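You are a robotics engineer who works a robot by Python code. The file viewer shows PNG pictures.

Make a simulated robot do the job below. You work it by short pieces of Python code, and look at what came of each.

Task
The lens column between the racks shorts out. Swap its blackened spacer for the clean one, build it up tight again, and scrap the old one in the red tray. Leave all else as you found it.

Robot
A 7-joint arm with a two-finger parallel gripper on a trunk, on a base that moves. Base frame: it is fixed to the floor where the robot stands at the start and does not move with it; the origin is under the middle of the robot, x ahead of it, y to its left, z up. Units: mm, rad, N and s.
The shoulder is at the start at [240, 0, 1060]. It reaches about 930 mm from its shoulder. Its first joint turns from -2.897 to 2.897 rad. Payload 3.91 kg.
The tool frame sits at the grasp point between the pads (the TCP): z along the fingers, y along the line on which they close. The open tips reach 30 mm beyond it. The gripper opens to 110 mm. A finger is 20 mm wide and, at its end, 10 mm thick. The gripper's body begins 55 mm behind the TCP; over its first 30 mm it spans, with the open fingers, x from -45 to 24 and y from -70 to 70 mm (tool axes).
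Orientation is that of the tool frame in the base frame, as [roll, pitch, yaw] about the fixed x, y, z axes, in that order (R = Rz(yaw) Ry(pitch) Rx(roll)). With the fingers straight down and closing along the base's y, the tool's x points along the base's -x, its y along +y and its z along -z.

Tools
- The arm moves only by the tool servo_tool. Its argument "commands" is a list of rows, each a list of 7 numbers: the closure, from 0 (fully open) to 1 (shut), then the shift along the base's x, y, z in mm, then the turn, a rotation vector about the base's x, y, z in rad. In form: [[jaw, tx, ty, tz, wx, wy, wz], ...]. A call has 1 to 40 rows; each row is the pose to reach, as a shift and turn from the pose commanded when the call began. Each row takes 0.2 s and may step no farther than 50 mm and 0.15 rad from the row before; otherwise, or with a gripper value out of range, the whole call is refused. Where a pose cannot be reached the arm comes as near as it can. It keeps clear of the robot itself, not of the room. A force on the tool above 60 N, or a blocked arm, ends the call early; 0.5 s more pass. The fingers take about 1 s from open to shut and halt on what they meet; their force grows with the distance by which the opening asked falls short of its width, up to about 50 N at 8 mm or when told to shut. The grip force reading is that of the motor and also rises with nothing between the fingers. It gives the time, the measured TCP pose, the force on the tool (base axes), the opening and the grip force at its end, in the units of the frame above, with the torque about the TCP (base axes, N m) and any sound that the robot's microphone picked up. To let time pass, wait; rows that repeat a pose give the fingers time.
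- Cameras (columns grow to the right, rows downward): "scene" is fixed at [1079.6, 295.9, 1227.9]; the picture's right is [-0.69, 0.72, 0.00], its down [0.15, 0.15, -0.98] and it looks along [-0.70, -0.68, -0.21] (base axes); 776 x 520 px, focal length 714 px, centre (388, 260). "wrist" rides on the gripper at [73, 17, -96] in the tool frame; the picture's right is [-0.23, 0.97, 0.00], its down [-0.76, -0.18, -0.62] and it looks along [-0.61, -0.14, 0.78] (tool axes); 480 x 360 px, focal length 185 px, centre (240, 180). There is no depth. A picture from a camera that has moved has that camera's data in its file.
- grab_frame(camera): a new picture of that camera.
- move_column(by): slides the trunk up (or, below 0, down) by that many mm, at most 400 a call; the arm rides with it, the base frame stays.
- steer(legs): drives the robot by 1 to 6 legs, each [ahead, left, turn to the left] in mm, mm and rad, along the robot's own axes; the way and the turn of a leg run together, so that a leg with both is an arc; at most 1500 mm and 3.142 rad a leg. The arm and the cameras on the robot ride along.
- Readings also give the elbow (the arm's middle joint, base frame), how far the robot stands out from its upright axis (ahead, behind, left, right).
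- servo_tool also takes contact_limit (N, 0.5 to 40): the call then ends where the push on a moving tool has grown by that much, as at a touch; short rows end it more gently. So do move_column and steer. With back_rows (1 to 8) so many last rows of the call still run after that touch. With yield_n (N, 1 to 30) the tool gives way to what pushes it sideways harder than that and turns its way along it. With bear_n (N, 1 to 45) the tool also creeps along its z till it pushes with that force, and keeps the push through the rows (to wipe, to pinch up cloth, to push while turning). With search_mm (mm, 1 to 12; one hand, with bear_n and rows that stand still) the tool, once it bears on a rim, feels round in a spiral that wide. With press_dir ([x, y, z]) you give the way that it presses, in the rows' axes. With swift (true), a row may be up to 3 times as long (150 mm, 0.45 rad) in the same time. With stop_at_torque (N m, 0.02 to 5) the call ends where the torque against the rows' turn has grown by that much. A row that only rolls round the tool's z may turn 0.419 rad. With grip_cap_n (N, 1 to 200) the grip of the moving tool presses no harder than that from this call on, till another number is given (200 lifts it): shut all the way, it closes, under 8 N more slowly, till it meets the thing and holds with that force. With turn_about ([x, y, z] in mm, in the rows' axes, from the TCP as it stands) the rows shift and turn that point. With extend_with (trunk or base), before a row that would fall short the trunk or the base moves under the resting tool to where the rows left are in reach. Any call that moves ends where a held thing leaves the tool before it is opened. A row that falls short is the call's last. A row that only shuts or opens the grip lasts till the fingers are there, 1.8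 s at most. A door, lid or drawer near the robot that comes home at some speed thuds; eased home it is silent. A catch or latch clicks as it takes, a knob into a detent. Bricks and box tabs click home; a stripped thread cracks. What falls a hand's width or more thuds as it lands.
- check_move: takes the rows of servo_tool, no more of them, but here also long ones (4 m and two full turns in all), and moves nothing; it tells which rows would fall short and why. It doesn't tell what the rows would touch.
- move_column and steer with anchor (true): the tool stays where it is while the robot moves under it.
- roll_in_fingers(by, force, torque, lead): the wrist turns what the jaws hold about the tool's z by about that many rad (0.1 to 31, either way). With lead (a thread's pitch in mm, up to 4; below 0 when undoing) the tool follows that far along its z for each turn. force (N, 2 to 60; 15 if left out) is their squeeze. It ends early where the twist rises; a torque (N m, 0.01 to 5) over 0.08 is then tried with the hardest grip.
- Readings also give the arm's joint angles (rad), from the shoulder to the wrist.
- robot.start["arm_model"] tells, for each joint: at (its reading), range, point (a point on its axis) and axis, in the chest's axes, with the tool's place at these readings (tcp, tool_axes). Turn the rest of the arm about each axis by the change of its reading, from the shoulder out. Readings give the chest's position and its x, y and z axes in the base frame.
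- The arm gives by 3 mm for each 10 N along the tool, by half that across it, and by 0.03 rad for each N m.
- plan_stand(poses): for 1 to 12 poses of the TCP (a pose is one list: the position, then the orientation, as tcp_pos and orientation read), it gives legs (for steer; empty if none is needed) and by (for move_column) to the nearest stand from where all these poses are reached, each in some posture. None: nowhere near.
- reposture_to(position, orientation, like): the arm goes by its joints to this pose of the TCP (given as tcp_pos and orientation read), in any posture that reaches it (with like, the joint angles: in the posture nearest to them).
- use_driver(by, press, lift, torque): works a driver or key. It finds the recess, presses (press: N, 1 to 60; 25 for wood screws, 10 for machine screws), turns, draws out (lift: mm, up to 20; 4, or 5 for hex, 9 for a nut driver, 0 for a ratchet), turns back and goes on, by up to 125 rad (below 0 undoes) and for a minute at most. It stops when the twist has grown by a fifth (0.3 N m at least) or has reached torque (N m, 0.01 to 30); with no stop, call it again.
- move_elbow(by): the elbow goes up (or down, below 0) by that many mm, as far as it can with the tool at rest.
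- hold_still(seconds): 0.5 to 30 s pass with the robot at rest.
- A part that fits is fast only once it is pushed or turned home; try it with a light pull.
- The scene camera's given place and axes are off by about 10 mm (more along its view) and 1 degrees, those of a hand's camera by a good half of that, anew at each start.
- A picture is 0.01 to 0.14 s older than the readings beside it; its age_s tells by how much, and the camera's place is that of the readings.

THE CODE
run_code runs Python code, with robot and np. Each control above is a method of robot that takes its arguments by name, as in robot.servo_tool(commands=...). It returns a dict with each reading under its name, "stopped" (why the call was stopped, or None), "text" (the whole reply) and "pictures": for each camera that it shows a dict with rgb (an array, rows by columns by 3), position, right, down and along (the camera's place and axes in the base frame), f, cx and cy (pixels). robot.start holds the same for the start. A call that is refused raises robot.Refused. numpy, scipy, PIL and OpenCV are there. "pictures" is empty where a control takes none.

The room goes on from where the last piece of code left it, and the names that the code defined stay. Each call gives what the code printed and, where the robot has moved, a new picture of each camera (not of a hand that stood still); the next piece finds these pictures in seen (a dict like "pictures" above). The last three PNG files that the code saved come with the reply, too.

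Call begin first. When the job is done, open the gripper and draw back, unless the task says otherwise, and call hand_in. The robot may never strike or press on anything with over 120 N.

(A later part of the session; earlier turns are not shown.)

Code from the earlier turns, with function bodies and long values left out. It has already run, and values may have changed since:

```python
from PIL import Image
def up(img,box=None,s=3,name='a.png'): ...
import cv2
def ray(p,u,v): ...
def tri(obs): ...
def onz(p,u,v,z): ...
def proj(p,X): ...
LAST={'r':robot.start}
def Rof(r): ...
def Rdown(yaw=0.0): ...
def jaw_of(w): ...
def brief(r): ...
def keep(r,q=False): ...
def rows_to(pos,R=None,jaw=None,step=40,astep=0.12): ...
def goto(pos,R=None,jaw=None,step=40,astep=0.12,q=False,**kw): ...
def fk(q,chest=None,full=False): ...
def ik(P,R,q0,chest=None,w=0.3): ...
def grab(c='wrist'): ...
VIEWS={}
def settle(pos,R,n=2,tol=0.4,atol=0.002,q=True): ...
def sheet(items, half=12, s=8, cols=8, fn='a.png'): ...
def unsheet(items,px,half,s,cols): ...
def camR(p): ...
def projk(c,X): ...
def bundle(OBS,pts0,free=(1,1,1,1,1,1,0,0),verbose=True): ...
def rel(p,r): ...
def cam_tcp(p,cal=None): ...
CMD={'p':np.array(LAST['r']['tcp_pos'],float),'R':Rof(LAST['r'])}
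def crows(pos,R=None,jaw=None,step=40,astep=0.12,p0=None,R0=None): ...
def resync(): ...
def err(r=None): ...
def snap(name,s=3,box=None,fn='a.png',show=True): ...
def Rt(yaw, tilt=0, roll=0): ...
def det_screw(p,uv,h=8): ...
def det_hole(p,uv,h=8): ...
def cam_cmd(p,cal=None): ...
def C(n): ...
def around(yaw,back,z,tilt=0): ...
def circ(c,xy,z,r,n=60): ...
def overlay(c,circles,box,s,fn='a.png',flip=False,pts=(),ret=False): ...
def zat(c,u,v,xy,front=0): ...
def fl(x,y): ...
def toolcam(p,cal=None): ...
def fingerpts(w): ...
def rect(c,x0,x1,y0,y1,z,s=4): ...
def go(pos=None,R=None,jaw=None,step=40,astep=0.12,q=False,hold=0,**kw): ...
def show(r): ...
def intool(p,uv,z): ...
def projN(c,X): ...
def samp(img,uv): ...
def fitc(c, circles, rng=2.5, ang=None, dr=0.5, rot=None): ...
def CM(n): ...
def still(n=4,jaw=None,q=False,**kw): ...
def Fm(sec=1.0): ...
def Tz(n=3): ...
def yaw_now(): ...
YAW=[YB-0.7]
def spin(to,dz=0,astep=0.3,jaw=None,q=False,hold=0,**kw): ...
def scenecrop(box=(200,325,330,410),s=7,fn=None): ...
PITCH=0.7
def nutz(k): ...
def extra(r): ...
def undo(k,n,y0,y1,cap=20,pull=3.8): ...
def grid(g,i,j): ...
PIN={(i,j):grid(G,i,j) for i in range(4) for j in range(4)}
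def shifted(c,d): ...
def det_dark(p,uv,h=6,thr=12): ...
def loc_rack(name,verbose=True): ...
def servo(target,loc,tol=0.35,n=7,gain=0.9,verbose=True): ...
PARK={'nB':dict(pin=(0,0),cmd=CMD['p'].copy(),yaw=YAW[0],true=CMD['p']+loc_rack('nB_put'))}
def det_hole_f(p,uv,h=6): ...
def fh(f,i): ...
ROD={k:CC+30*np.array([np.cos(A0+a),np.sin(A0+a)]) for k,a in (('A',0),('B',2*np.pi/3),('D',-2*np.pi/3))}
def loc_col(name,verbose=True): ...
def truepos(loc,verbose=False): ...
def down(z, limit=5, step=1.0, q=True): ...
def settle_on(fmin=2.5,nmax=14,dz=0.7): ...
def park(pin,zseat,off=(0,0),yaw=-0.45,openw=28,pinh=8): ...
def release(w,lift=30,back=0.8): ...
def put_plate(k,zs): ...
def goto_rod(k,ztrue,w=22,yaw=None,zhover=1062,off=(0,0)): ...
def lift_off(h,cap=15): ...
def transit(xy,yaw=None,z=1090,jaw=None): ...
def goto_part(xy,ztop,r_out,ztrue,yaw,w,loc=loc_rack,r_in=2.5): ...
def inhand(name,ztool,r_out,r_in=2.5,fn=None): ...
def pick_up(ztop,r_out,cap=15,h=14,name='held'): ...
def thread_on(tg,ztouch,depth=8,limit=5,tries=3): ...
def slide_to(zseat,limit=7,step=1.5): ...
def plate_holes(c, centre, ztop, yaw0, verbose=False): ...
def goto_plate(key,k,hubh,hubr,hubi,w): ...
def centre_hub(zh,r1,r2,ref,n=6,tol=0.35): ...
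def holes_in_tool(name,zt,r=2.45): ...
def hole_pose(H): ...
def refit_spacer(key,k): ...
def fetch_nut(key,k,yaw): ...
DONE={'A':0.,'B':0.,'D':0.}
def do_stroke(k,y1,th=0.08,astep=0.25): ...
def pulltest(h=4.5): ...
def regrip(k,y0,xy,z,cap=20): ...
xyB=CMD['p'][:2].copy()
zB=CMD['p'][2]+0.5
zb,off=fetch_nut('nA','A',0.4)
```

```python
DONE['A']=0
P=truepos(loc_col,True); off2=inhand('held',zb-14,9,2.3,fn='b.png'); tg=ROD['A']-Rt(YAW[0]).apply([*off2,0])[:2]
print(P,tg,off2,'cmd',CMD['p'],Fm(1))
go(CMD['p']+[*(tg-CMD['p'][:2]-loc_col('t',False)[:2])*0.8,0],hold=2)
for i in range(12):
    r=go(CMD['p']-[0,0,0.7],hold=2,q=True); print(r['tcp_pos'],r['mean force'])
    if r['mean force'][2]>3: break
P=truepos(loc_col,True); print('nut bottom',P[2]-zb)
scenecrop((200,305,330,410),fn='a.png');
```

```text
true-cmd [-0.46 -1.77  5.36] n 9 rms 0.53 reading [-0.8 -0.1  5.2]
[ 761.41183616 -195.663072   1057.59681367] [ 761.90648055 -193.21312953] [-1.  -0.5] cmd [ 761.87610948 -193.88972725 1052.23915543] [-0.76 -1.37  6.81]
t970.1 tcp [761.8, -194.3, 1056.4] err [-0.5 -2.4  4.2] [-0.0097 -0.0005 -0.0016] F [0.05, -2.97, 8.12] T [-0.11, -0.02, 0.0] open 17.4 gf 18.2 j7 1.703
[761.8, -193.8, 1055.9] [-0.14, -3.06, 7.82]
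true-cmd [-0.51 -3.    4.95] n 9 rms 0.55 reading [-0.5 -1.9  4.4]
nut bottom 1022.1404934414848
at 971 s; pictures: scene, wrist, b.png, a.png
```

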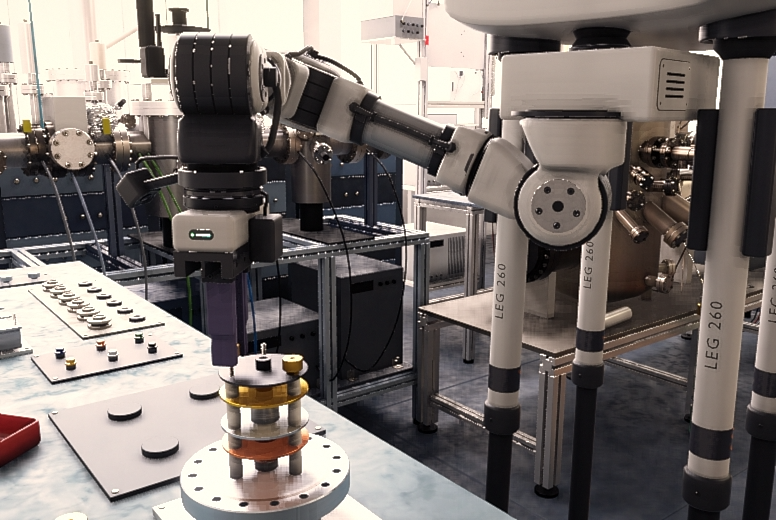

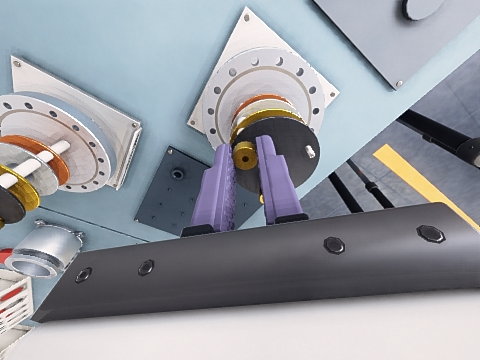

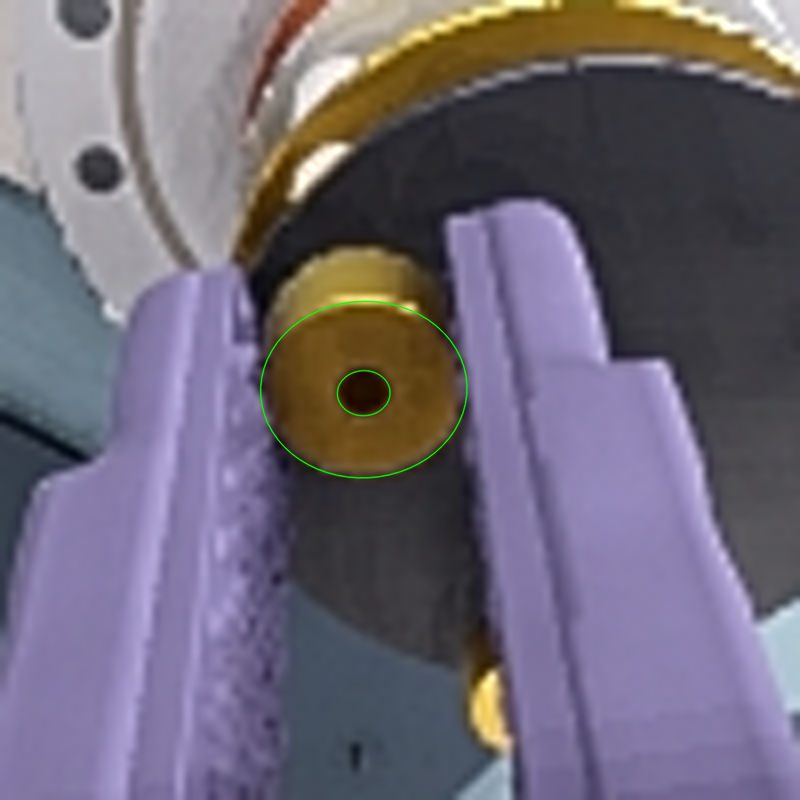

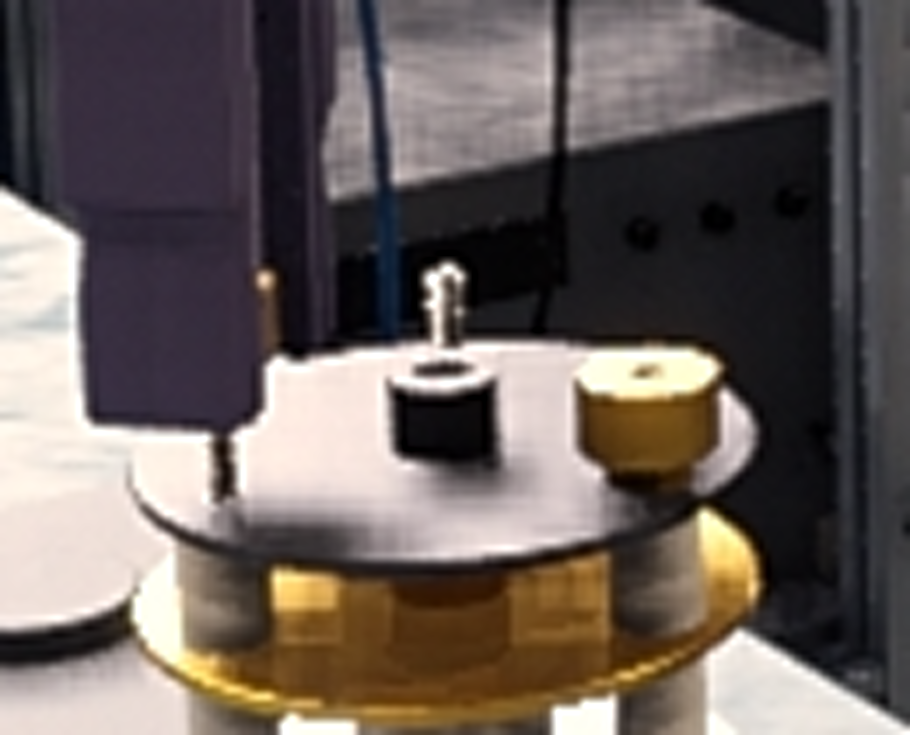

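```python
go(CMD['p']+[0,0,25],step=3,hold=2)
spin(-3.3,hold=1)
snap('held2',show=False); tc=toolcam(VIEWS['held2']); 
print(fitc(tc,[((0,0),18.5,9),((0,0),18.5,2.3)],rng=4))
a=cv2.resize(VIEWS['held']['rgb'][125:185,215:275],None,fx=10,fy=10,interpolation=cv2.INTER_CUBIC)
b=cv2.resize(VIEWS['held2']['rgb'][125:185,215:275],None,fx=10,fy=10,interpolation=cv2.INTER_CUBIC)
Image.fromarray(np.hstack([a,b])).save('b.png'); loc_col('held2')
spin(-2.25,hold=1); scenecrop((190,290,300,390),9,fn='a.png');
```

```text
t973.1 tcp [763.2, -190.0, 1078.1] err [0.9 1.9 1.6] [-0.0062 -0.0002 -0.0006] F [0.19, -0.41, 0.1] T [-0.02, -0.01, 0.01] open 16.8 gf 17.6 j7 1.717
yaw -3.30 t974.1 tcp [761.2, -192.2, 1078.6] err [-1.1 -0.3  2.1] [-0.0047 -0.0003  0.0024] F [0.2, -1.1, 0.3] T [-0.01, -0.01, -0.01] open 16.8 gf 17.6 j7 0.995
[ 0.05 -0.35]
true-cmd [-0.45 -0.64  1.48] n 10 rms 0.32 reading [-1.1 -0.3  2.1]
yaw -2.25 t975.4 tcp [762.1, -191.8, 1078.0] err [-0.2  0.1  1.5] [-0.0001 -0.0033  0.0004] F [1.1, -0.6, -0.1] T [0.0, 0.0, 0.01] open 16.8 gf 17.9 j7 -0.054
at 975 s; pictures: scene, wrist, b.png, a.png
```

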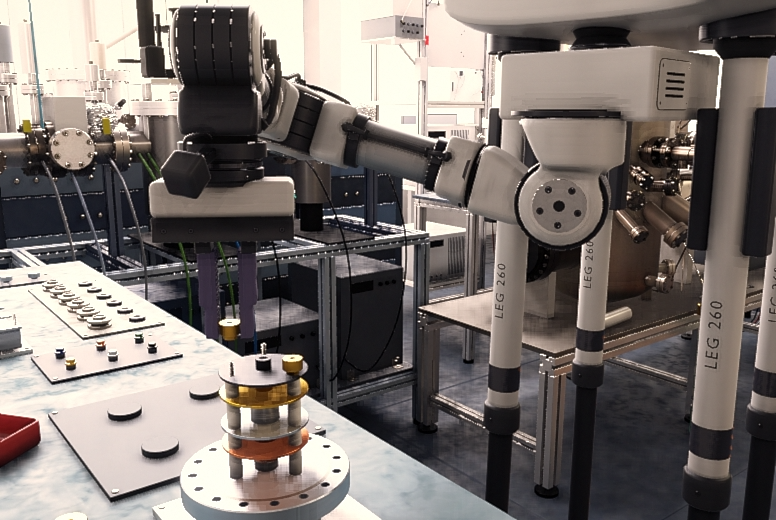

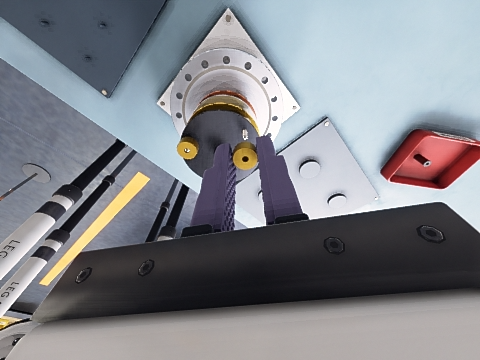

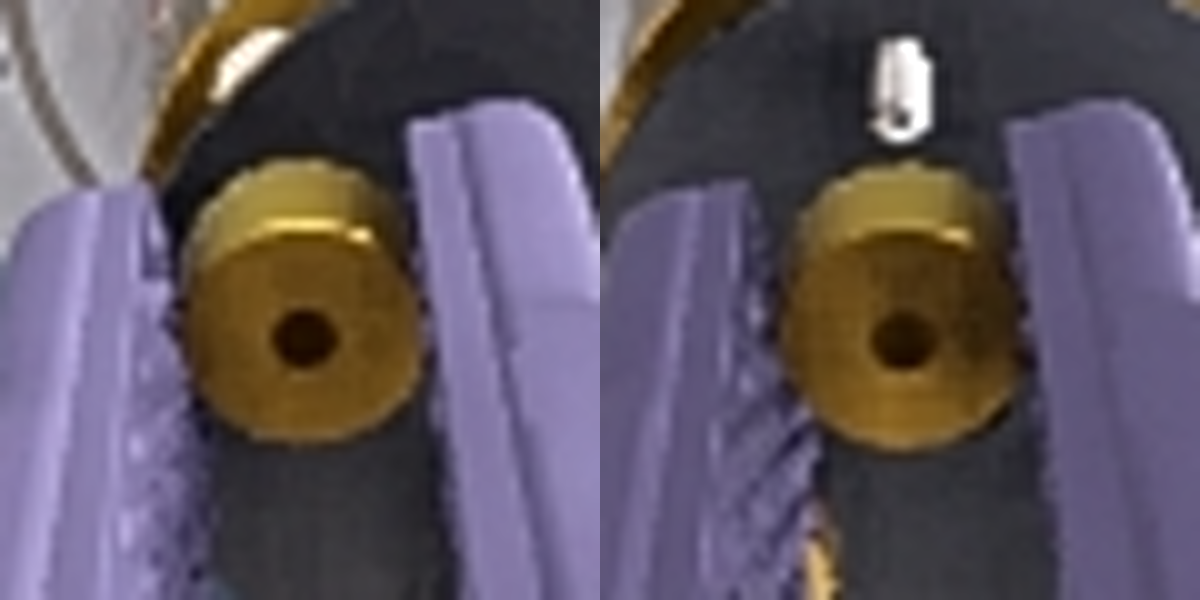

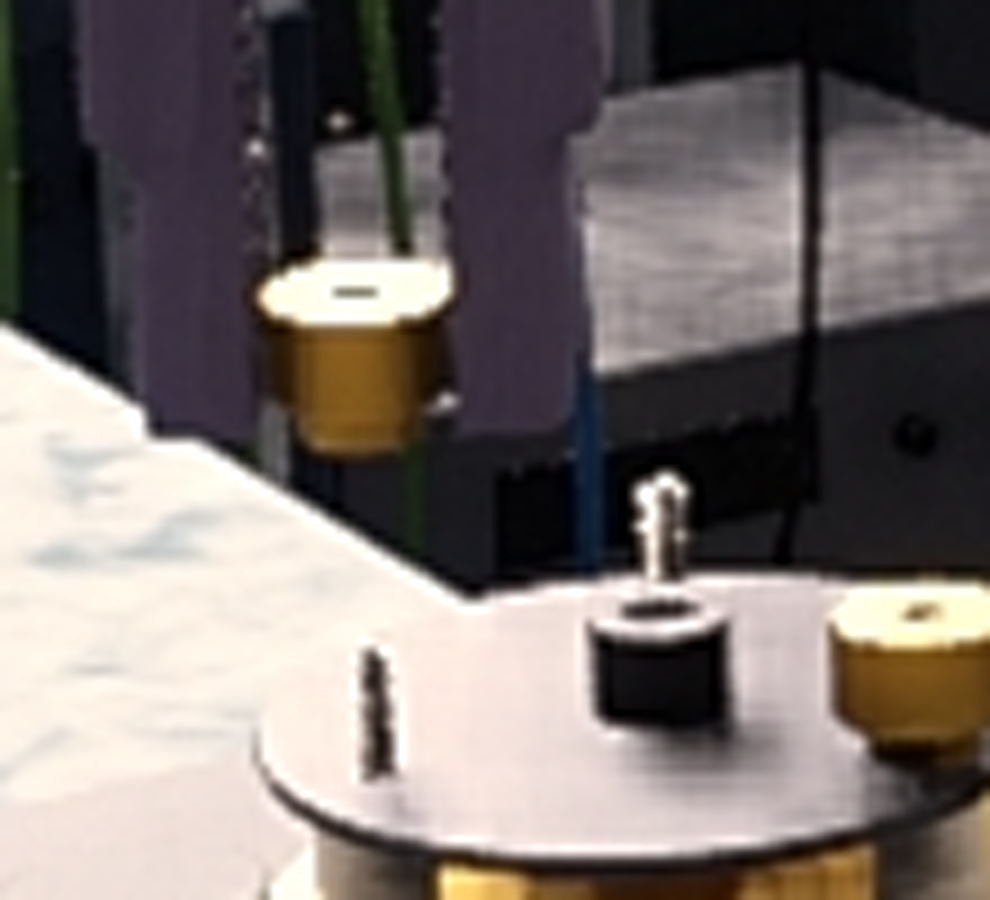

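```python
CMD['p']=CMD['p']+[0,0,1.5]
P=park((0,1),898.5); release(28,25)
def fetch_nut(key,k,yaw):
    X,P=goto_part(PIN[PARK[key]['pin']],879.5,9,900,-0.45,28,r_in=2.3)
    still(5,1.0,grip_cap_n=20); w=LAST['r']['opening']
    P=truepos(loc_rack,True); zt=(P[2]+LAST['r']['tcp_pos'][2])/2-879.5
    r=go(CMD['p']+[0,0,14],step=1.5,contact_limit=6,hold=1); assert not r['stopped'] and abs(r['opening']-w)<1
    go(CMD['p']+[0,0,25],step=8,q=True)
    off=inhand('held',zt,9,2.3,fn='b.png'); print('zt',zt,'off',off)
    tg=ROD[k]-Rt(yaw).apply([*off,0])[:2]; zb=zt+14
    transit(tg,yaw,z=1095); go([*tg,1025+zb+10],step=8,hold=1,q=True)
    thread_on(tg,1025+zb,depth=8,tries=4)
    r=settle_on(2.5,12); show(r); P=truepos(loc_col,True); print('nut bottom at',P[2]-zb)
    return zb,off
zb,off=fetch_nut('nA','A',-3.3)
scenecrop((200,305,330,410),fn='a.png');
```

```text
true-cmd [ 0.29 -0.94  1.23] n 8 rms 0.94
  e [ 0.18 -0.26] d [ 0.11 -0.68  0.77]
t987.4 tcp [673.7, 50.1, 898.5] err [ 0.  -0.5  1.8] [ 0.0028 -0.0025 -0.0086] F [2.95, -3.65, 2.8] T [-0.08, -0.05, -0.01] open 16.8 gf 17.9 j7 -1.115
at [674.3  49.3 898.9] seat 898.5
t990.7 tcp [672.8, 50.0, 922.6] err [-0.9 -0.6  0.1] [ 0.0001 -0.0034 -0.0086] F [-0.5, 0.8, 0.2] T [0.02, 0.02, -0.01] open 28.0 gf 0.0 j7 -1.119
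  part at [675.38  48.34] hand [673.76  49.62 915.63]
  part at [675.03  48.19] hand [675.41  47.55 904.11]
  part at [675.13  48.14] hand [675.42  48.77 899.38]
  part at [675.38  47.99] hand [675.21  47.41 899.97]
  part at [675.68  47.69] hand [676.34  47.89 900.15]
  part at [675.38  48.09] hand [674.64  48.22 899.5 ]
t1001.1 tcp [673.7, 49.3, 898.3] err [-1.1  0.7 -0.5] [0.0086 0.0003 0.0024] F [-0.09, 0.03, 0.0] T [-0.01, 0.01, 0.03] open 17.1 gf 17.8 j7 -1.131
true-cmd [-0.46  0.4   0.83] n 8 rms 1.21
t1003.5 tcp [673.9, 48.9, 913.3] err [-0.9  0.3  0.5] [0.0086 0.0003 0.0024] F [0.5, -0.7, 0.5] T [-0.01, -0.02, 0.02] open 17.1 gf 18.1 j7 -1.136
zt 19.449525058221298 off [-0.2  -0.35]
  e [0.06 0.36] d [-0.23 -0.57 -0.36]
  e [-0.07  0.23] d [-0.14 -0.66 -0.48]
t1015.2 tcp [761.1, -192.0, 1050.2] err [-0.9  0.1 -0.8] [-0.0009 -0.0019  0.0024] F [-0.2, -1.5, 0.5] T [0.02, 0.01, 0.0] open 17.1 gf 17.2 j7 1.0
at [ 761.44 -192.29 1050.84] depth 7.6 xy err [-0.39  0.21]
t1020.8 tcp [761.1, -192.3, 1048.2] err [-0.9 -0.2  2.8] [-0.0012 -0.0039  0.0014] F [-1.72, 1.32, 3.31] T [-0.03, 0.01, -0.02] open 17.1 gf 18.0 j7 1.002
true-cmd [-0.63 -0.2   1.59] n 11 rms 0.43 reading [-0.9 -0.2  2.8]
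nut bottom at 1013.5912125565526
at 1021 s; pictures: scene, wrist, b.png, a.png
```

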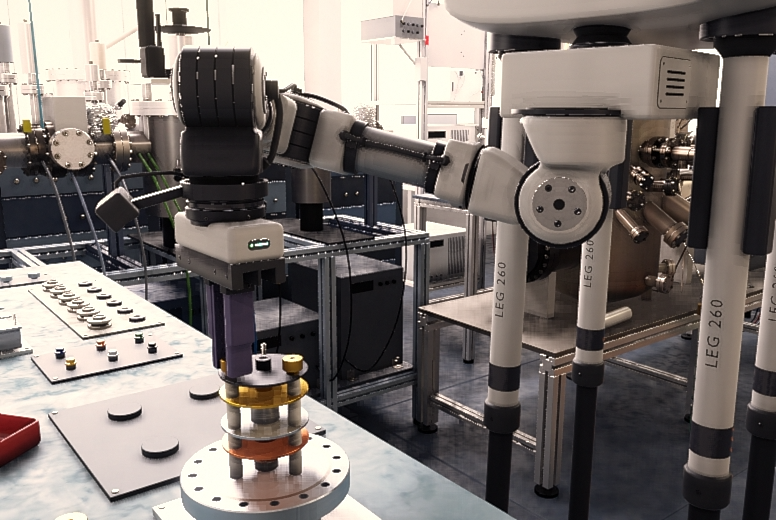

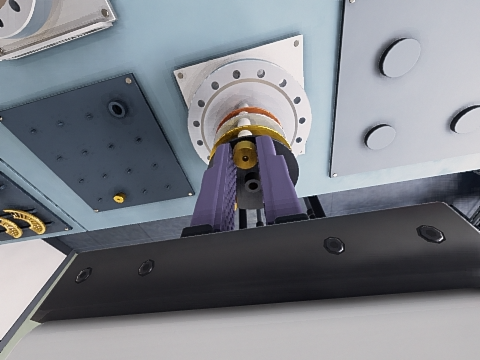

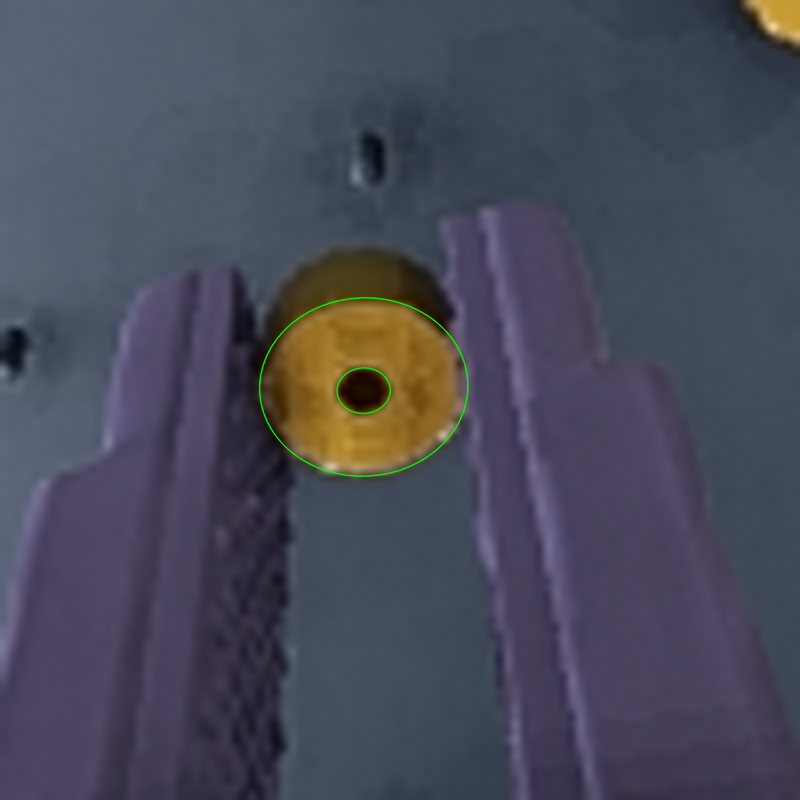

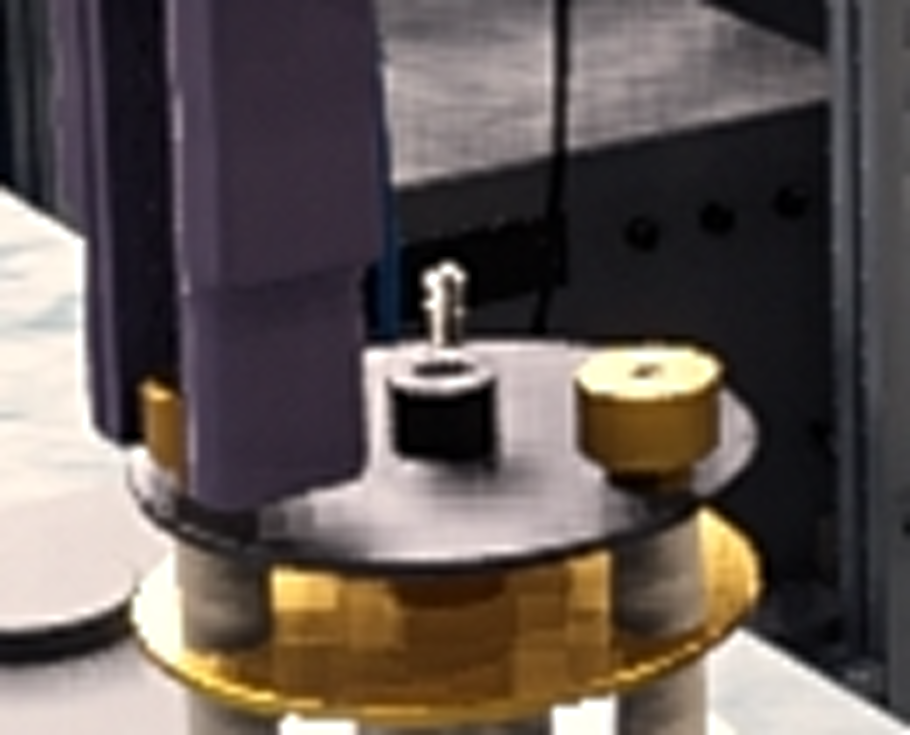

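```python
go(CMD['p']+[-0.2,0.1,1.0],hold=1)
spin(0.4,astep=0.3,hold=2,stop_at_torque=0.1)
r=settle_on(2.0,5); show(r)
r=do_stroke('A',-4.05); f=pulltest(5.0)
if f<-2.5:
    xyA=CMD['p'][:2].copy(); zA=CMD['p'][2]+1.0; print(xyA,zA)
    for i in range(3):
        regrip('A',0.4,xyA,zA); r=do_stroke('A',-4.05)
        if r['stopped']: break
    still(2,jaw_of(26),q=True); go(CMD['p']+[0,0,30],step=8,q=True,hold=1)
scenecrop((200,325,330,410),fn='a.png');
```

```text
t1021.3 tcp [761.1, -192.3, 1048.2] err [-0.7 -0.3  1.8] [-0.0012 -0.0039  0.0014] F [-0.2, -0.6, 2.4] T [0.02, -0.03, -0.01] open 17.1 gf 17.8 j7 1.002
yaw -2.86 t1022.4 tcp [762.7, -192.7, 1046.6] err [ 0.9 -0.7  0.2] [-0.0017 -0.0036 -0.    ] F [0.3, 0.1, 1.5] T [-0.08, -0.07, 0.0] open 17.3 gf 17.8 j7 0.572
    > stopped in row 3: the torque grew by the amount asked; the commanded pose is now the measured one
t1023.0 tcp [762.7, -192.7, 1046.6] err [ 0.9 -0.7  0.9] [-0.0017 -0.0036 -0.    ] F [0.84, -0.1, 2.77] T [-0.02, -0.03, -0.02] open 17.3 gf 17.8 j7 0.571
yaw -4.05 t1024.5 tcp [762.6, -192.5, 1046.4] err [ 0.8 -0.5  0.8] [-0.0008 -0.0039 -0.0076] F [2.58, 1.85, 2.88] T [0.03, -0.04, 0.03] open 17.3 gf 18.1 j7 1.738
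A turns in 0.19
pull [-0.7, 1.02, -8.68] 1047.6
[ 761.83242244 -191.96855392] 1046.6137161014362
yaw -4.05 t1038.2 tcp [762.3, -193.2, 1046.1] err [ 0.5 -1.2 -0. ] [-0.0041 -0.0077 -0.0076] F [4.43, -0.28, 2.91] T [0.0, -0.08, 0.01] open 16.7 gf 19.1 j7 1.726
A turns in 0.90
yaw -4.05 t1050.1 tcp [760.4, -191.0, 1046.1] err [-1.4  1.  -0. ] [-0.0033 -0.0006 -0.0066] F [2.13, 2.03, 0.59] T [0.05, -0.1, 0.0] open 16.9 gf 19.2 j7 1.724
A turns in 1.61
yaw -4.05 t1061.4 tcp [761.8, -192.0, 1044.4] err [-0.  -0.  -1.7] [-0.0033 -0.0006 -0.0046] F [0.43, -0.52, -0.14] T [0.02, -0.02, 0.05] open 16.7 gf 17.6 j7 1.728
A turns in 2.31
at 1064 s; pictures: scene, wrist, a.png
```

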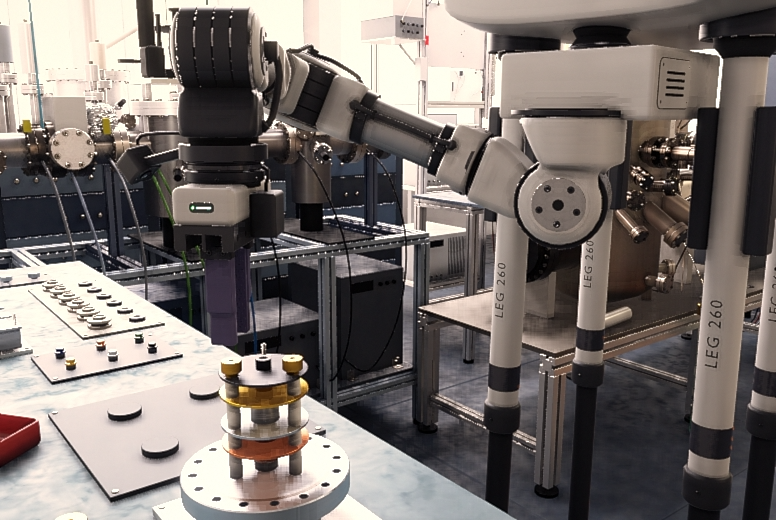

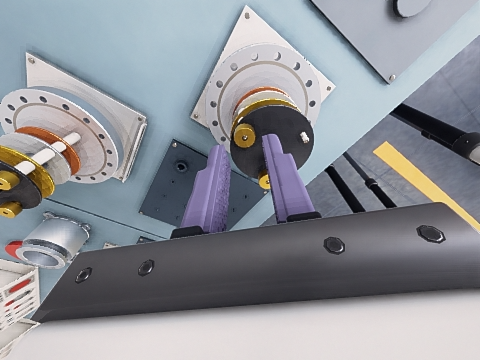

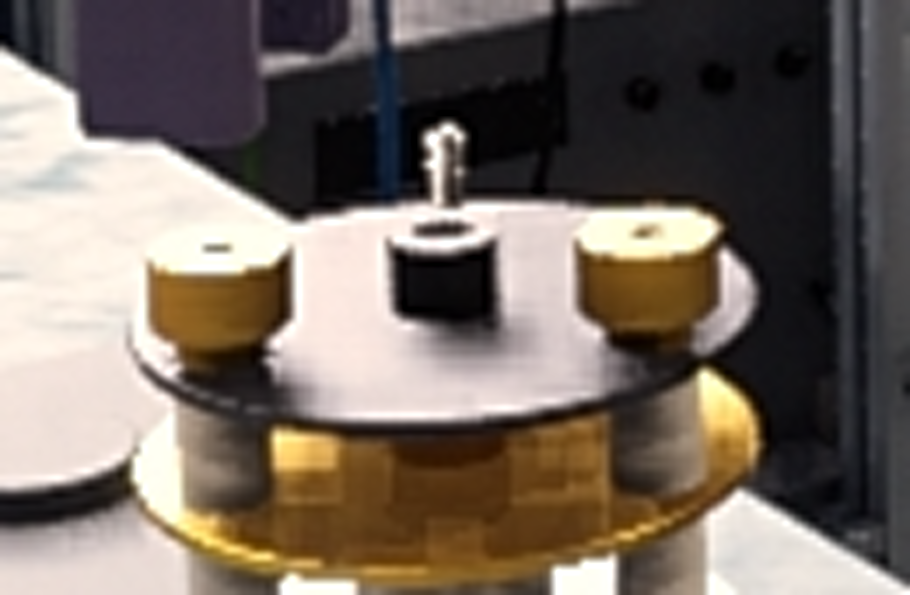

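```python
zb,off=fetch_nut('nD','D',-4.4)
scenecrop((200,305,330,410),fn='a.png');
```

```text
part at [682.44  98.77] hand [680.14  99.44 915.35]
  part at [682.64  98.42] hand [683.15  98.63 902.63]
  part at [682.64  98.32] hand [682.33  98.11 900.92]
t1075.4 tcp [683.3, 98.2, 900.6] err [-0.1 -0.1  0.1] [ 0.0019  0.0002 -0.0056] F [-0.05, 0.23, 0.15] T [-0.01, -0.02, -0.02] open 17.1 gf 17.6 j7 -1.084
true-cmd [-1.26 -0.12  0.17] n 9 rms 1.31
t1077.9 tcp [682.8, 97.8, 915.3] err [-0.6 -0.5  0.8] [ 0.0019  0.0002 -0.0056] F [-0.5, -0.4, -0.9] T [0.01, -0.03, -0.02] open 17.1 gf 17.6 j7 -1.091
zt 21.14680062903676 off [-0.05 -0.4 ]
  e [ 0.38 -0.95] d [-0.52 -1.18 -0.5 ]
  e [-0.49 -0.33] d [ 0.12 -1.23 -0.35]
  e [0.33 0.61] d [-0.41 -1.97 -0.26]
  e [-0.38 -0.32] d [ 0.1  -1.4   0.55]
  e [-0.46 -0.27] d [ 0.41 -1.26  0.5 ]
  e [-0.47 -0.28] d [ 0.7  -1.08  0.48]
t1093.6 tcp [712.7, -209.1, 1052.3] err [0.3 0.9 0.4] [-0.0024 -0.0024 -0.0066] F [1.9, 0.1, 0.2] T [0.0, -0.01, 0.03] open 17.1 gf 18.3 j7 2.08
at [ 712.62 -211.37 1051.93] depth 8.2 xy err [-0.28 -0.21]
t1097.7 tcp [713.4, -210.2, 1049.9] err [ 1.  -0.2  2.2] [-0.0021 -0.0034 -0.0046] F [2.22, 1.49, 2.6] T [0.0, -0.03, 0.02] open 17.1 gf 17.6 j7 2.082
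true-cmd [ 0.8  -0.99  1.18] n 10 rms 0.64 reading [ 1.  -0.2  2.2]
nut bottom at 1013.7619628314349
at 1098 s; pictures: scene, wrist, b.png, a.png
```

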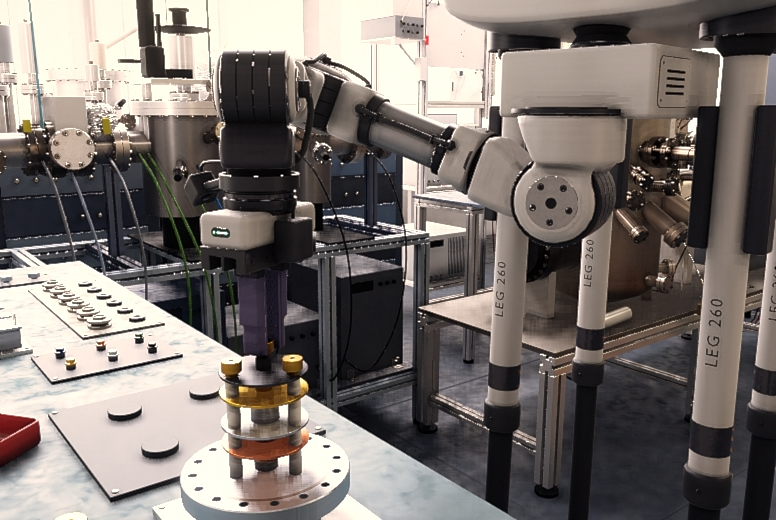

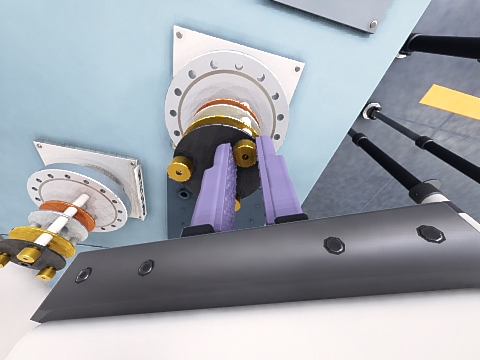

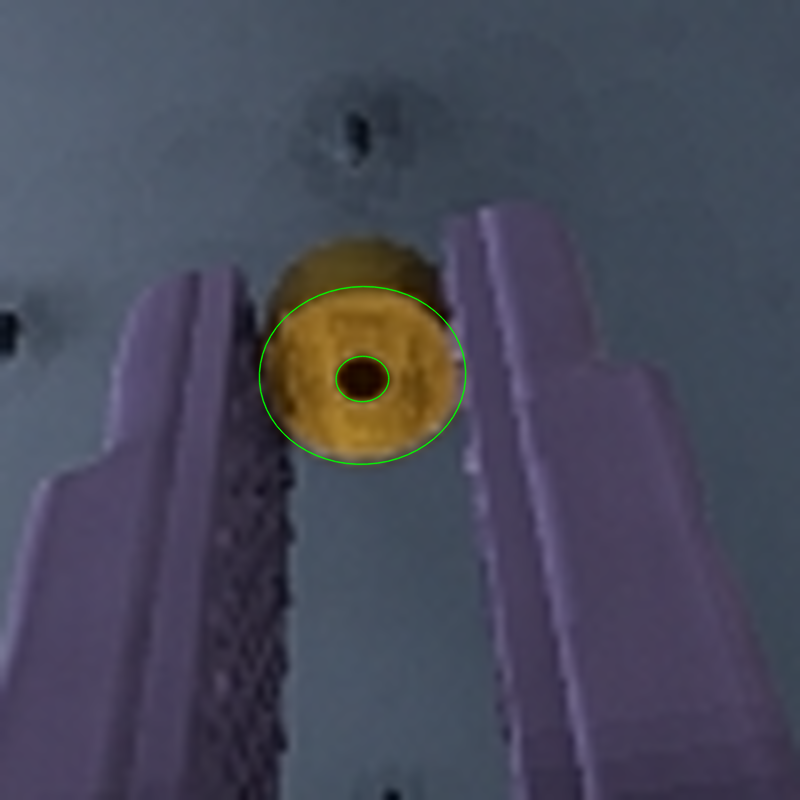

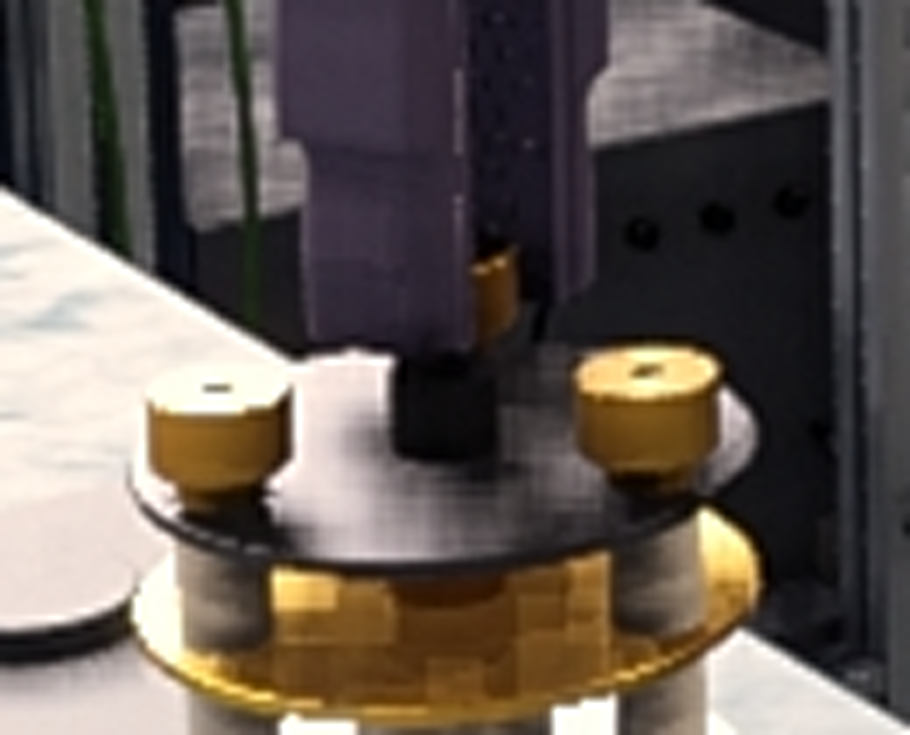

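```python
go(CMD['p']+[0.3,0.1,0],hold=1,q=True)
r=do_stroke('D',-5.1); f=pulltest(5.0)
if f<-2.5:
    xyD=CMD['p'][:2].copy(); zD=CMD['p'][2]-0.5; print(xyD,zD)
    for i in range(3):
        regrip('D',0.3,xyD,zD); r=do_stroke('D',-5.1)
        if r['stopped']: break
scenecrop((200,325,330,410),fn='a.png');
```

```text
yaw -5.10 t1099.3 tcp [713.6, -210.2, 1049.1] err [ 0.9 -0.3  1.4] [ 0.0012  0.0002 -0.0046] F [3.01, 1.82, 0.89] T [0.06, -0.04, 0.05] open 17.1 gf 17.9 j7 2.766
D turns in 0.11
pull [4.15, 0.34, -8.55] 1049.2
[ 712.69608603 -209.85700931] 1047.155559742147
yaw -5.10 t1114.8 tcp [713.1, -212.1, 1046.3] err [ 0.4 -2.2 -0.3] [-0.0038 -0.0012 -0.0136] F [3.82, -3.16, 0.74] T [-0.04, -0.1, -0.01] open 17.1 gf 17.9 j7 2.773
D turns in 0.97
yaw -5.10 t1128.3 tcp [713.6, -209.7, 1046.1] err [ 0.9  0.2 -0.5] [-0.0009  0.0032 -0.0086] F [1.93, -1.96, 0.07] T [-0.04, -0.08, 0.0] open 16.9 gf 18.4 j7 2.768
D turns in 1.83
yaw -5.10 t1140.8 tcp [713.6, -210.4, 1046.2] err [ 0.9 -0.5 -0.4] [-0.0006 -0.0015 -0.0106] F [4.27, -0.28, -0.2] T [-0.03, -0.04, -0.01] open 16.7 gf 17.0 j7 2.773
D turns in 2.69
at 1141 s; pictures: scene, wrist, a.png
```

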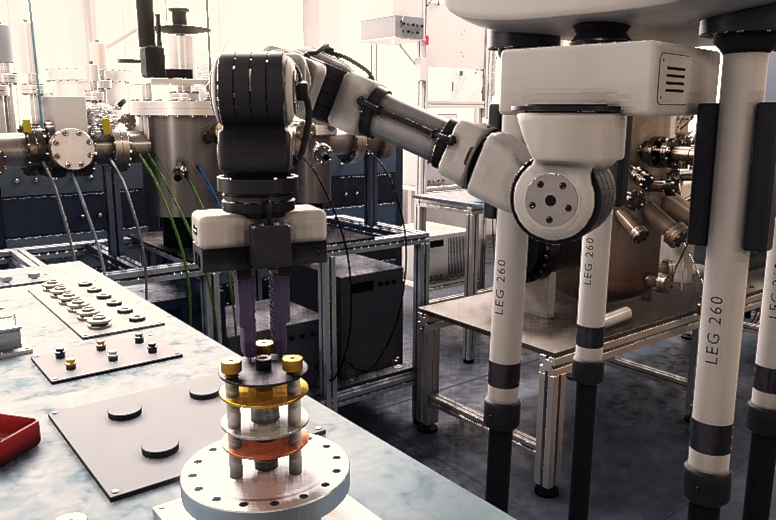

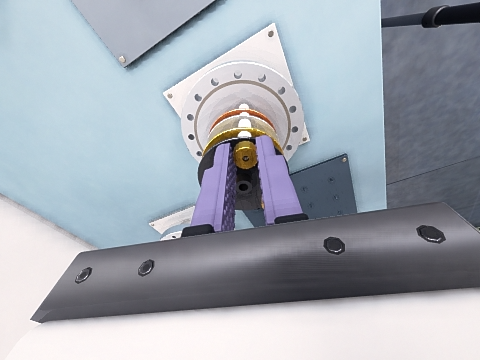

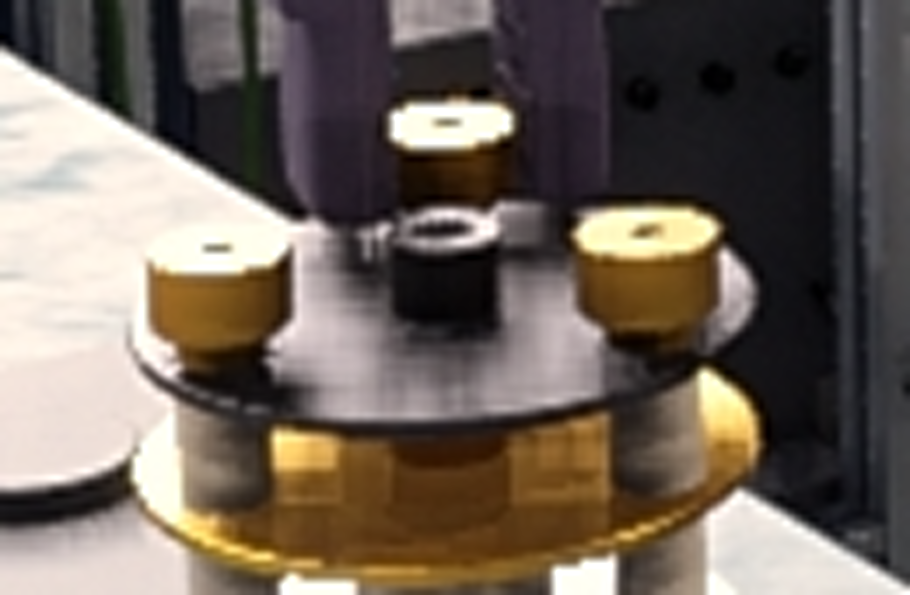

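```python
def snug(k,xy,z,y0,y1,th=0.06,cap=15,nstroke=3):
    for s_ in range(nstroke):
        regrip(k,y0,xy,z,cap=cap)
        while YAW[0]>y1+0.01:
            y=YAW[0]; t=max(y1,y-1.8)
            r=spin(t,dz=(t-y)/(2*np.pi)*PITCH,astep=0.05,hold=2,stop_at_torque=th); DONE[k]+=y-YAW[0]
            if r['stopped']:
                print(k,'stop at turns %.2f'%(DONE[k]/2/np.pi),'Tz',round(Tz(4),3)); return True
    return False
xyD=xyD+[0.4,-0.2]
snug('D',xyD,zD-0.5,0.3,-5.1)
scenecrop((200,325,330,410),fn='a.png');
```

```text
yaw -1.50 t1156.4 tcp [713.4, -211.6, 1044.9] err [ 0.3 -1.5 -1.6] [ 0.003   0.0008 -0.0046] F [2.43, 1.45, 0.08] T [0.05, -0.03, 0.03] open 17.3 gf 11.7 j7 -0.817
yaw -3.30 t1164.1 tcp [713.5, -209.9, 1046.1] err [ 0.4  0.2 -0.2] [-0.0049 -0.0012 -0.0036] F [3.29, -1.97, -0.13] T [-0.09, -0.06, 0.03] open 17.3 gf 12.1 j7 0.99
yaw -5.10 t1171.8 tcp [713.6, -209.6, 1046.1] err [0.5 0.5 0. ] [-0.0015 -0.0011 -0.0016] F [0.06, 0.03, 0.05] T [0.02, 0.07, 0.03] open 17.3 gf 11.4 j7 2.766
yaw -1.31 t1188.5 tcp [713.5, -209.8, 1046.8] err [0.4 0.3 0.3] [ 0.0072 -0.0039 -0.    ] F [0.5, 0.6, 0.8] T [0.04, -0.06, 0.01] open 17.0 gf 11.7 j7 -0.997
    > stopped in row 34: the torque grew by the amount asked; the commanded pose is now the measured one
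D stop at turns 3.81 Tz -0.01
at 1191 s; pictures: scene, wrist, a.png
```

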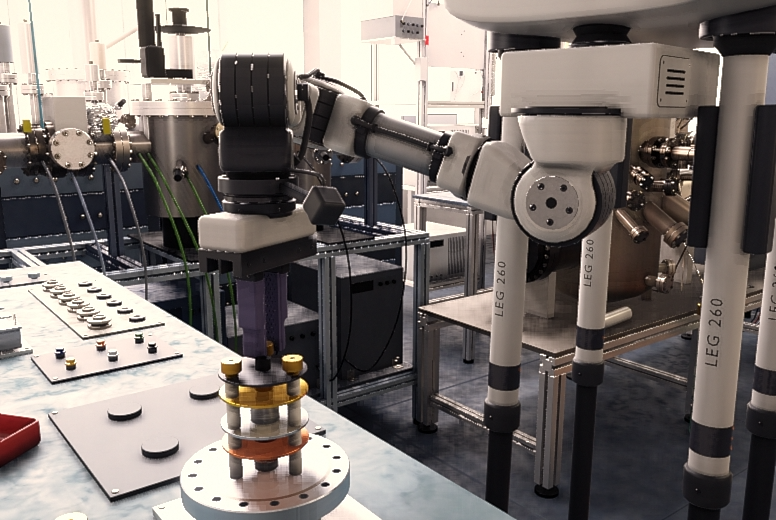

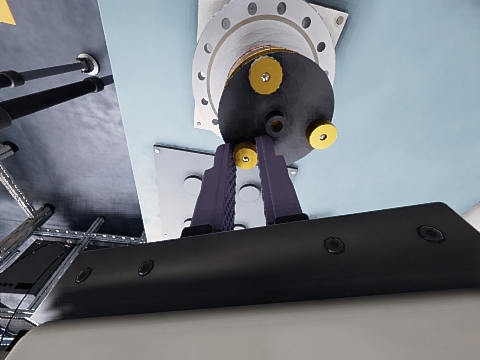

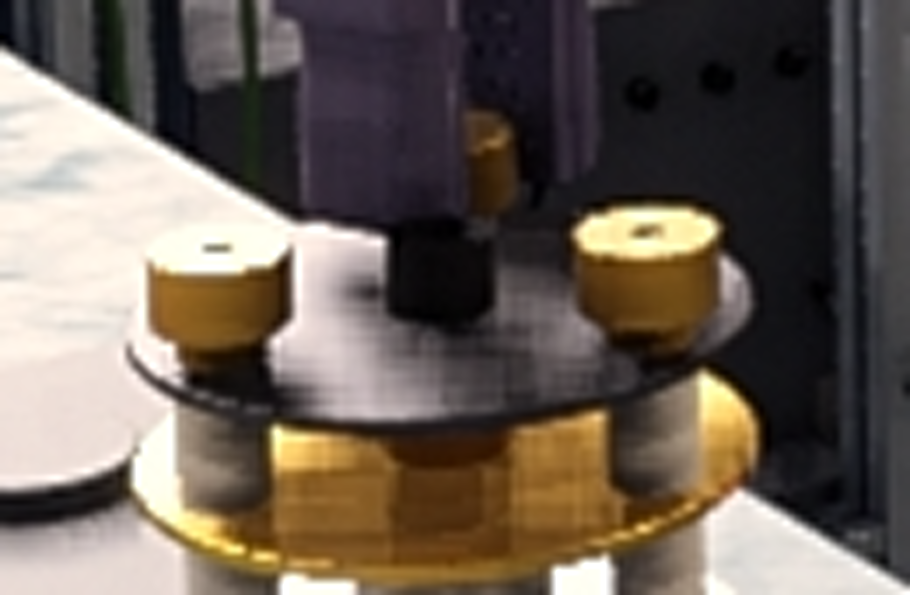

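```python
for i in range(8):
    r=spin(YAW[0]-0.025,q=True); DONE['D']+=0.025; t=Tz(5); print(round(YAW[0],3),round(t,3),r['joint angles'][6],extra(r))
    if t>0.12: break
```

```text
-1.337 0.01 -0.972 []
-1.362 0.026 -0.949 []
-1.387 0.022 -0.923 []
-1.412 0.006 -0.899 []
-1.437 -0.014 -0.881 []
-1.462 0.018 -0.855 []
-1.487 0.022 -0.829 []
-1.512 0.004 -0.806 []
at 1215 s; pictures: scene, wrist
```

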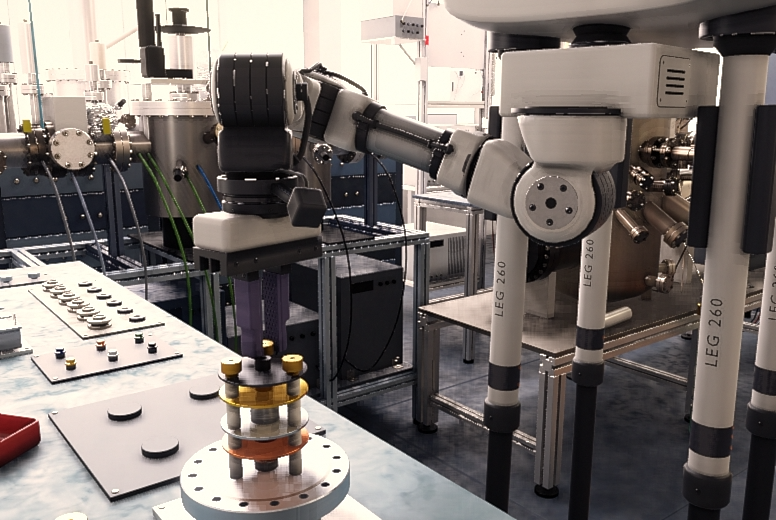

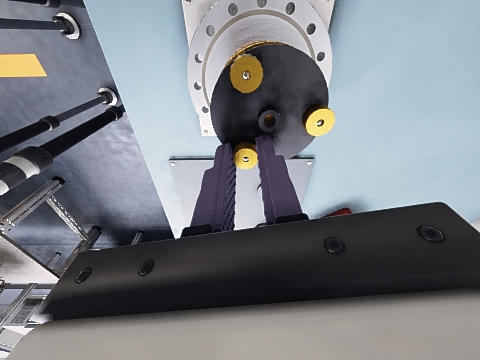

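```python
for i in range(4):
    y=YAW[0]; r=spin(y-0.6,dz=-0.6/(2*np.pi)*PITCH,astep=0.04,hold=2,stop_at_torque=0.06); DONE['D']+=y-YAW[0]
    print('turns %.3f'%(DONE['D']/2/np.pi),'Tz',round(Tz(4),3))
    if r['stopped'] and y-YAW[0]<0.15: break
```

```text
yaw -1.61 t1216.5 tcp [713.7, -209.6, 1047.0] err [0.6 0.5 0.5] [-0.0011 -0.0035 -0.    ] F [0.2, -0.2, -0.5] T [-0.02, -0.07, 0.01] open 17.0 gf 12.4 j7 -0.703
    > stopped in row 4: the torque grew by the amount asked; the commanded pose is now the measured one
turns 3.853 Tz 0.03
at 1219 s; pictures: scene, wrist
```

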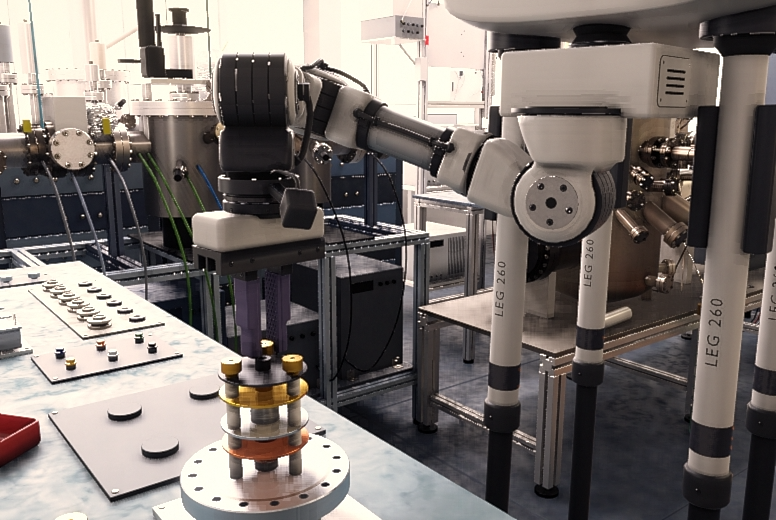

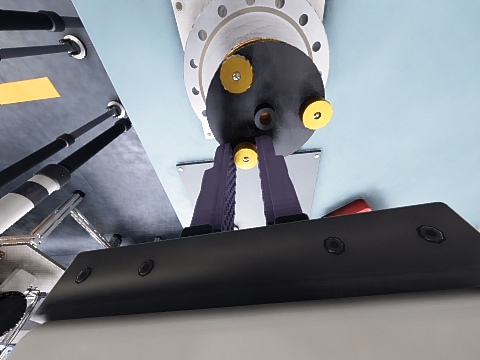

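```python
still(3,1.0,grip_cap_n=35)
for th in (0.06,0.1,0.14):
    y=YAW[0]; r=spin(y-0.6,astep=0.04,hold=2,stop_at_torque=th); DONE['D']+=y-YAW[0]
    print('th',th,'moved %.3f'%(y-YAW[0]),'Tz',round(Tz(4),3))
```

```text
t1220.0 tcp [713.7, -209.6, 1047.0] err [0.6 0.5 0.5] [-0.0011 -0.0035 -0.    ] F [0.14, -0.02, 0.42] T [0.04, 0.04, 0.0] open 16.8 gf 28.0 j7 -0.703
yaw -2.21 t1224.3 tcp [713.5, -210.2, 1045.5] err [ 0.4 -0.1 -1. ] [-0.0051 -0.0069  0.005 ] F [2.69, -2.57, 2.88] T [-0.01, -0.04, 0.03] open 16.8 gf 28.4 j7 -0.112
th 0.06 moved 0.600 Tz 0.008
yaw -2.81 t1230.8 tcp [713.9, -210.6, 1045.4] err [ 0.8 -0.5 -1.1] [-0.0034 -0.0043  0.003 ] F [3.24, -2.09, 0.43] T [-0.05, -0.06, 0.04] open 16.8 gf 28.5 j7 0.483
th 0.1 moved 0.600 Tz 0.02
yaw -3.41 t1236.5 tcp [715.1, -210.2, 1046.0] err [ 2.  -0.1 -0.5] [-0.0072 -0.0053  0.004 ] F [2.63, -2.33, 0.69] T [0.0, -0.08, 0.03] open 16.8 gf 28.2 j7 1.098
th 0.14 moved 0.600 Tz 0.02
at 1239 s; pictures: scene, wrist
```

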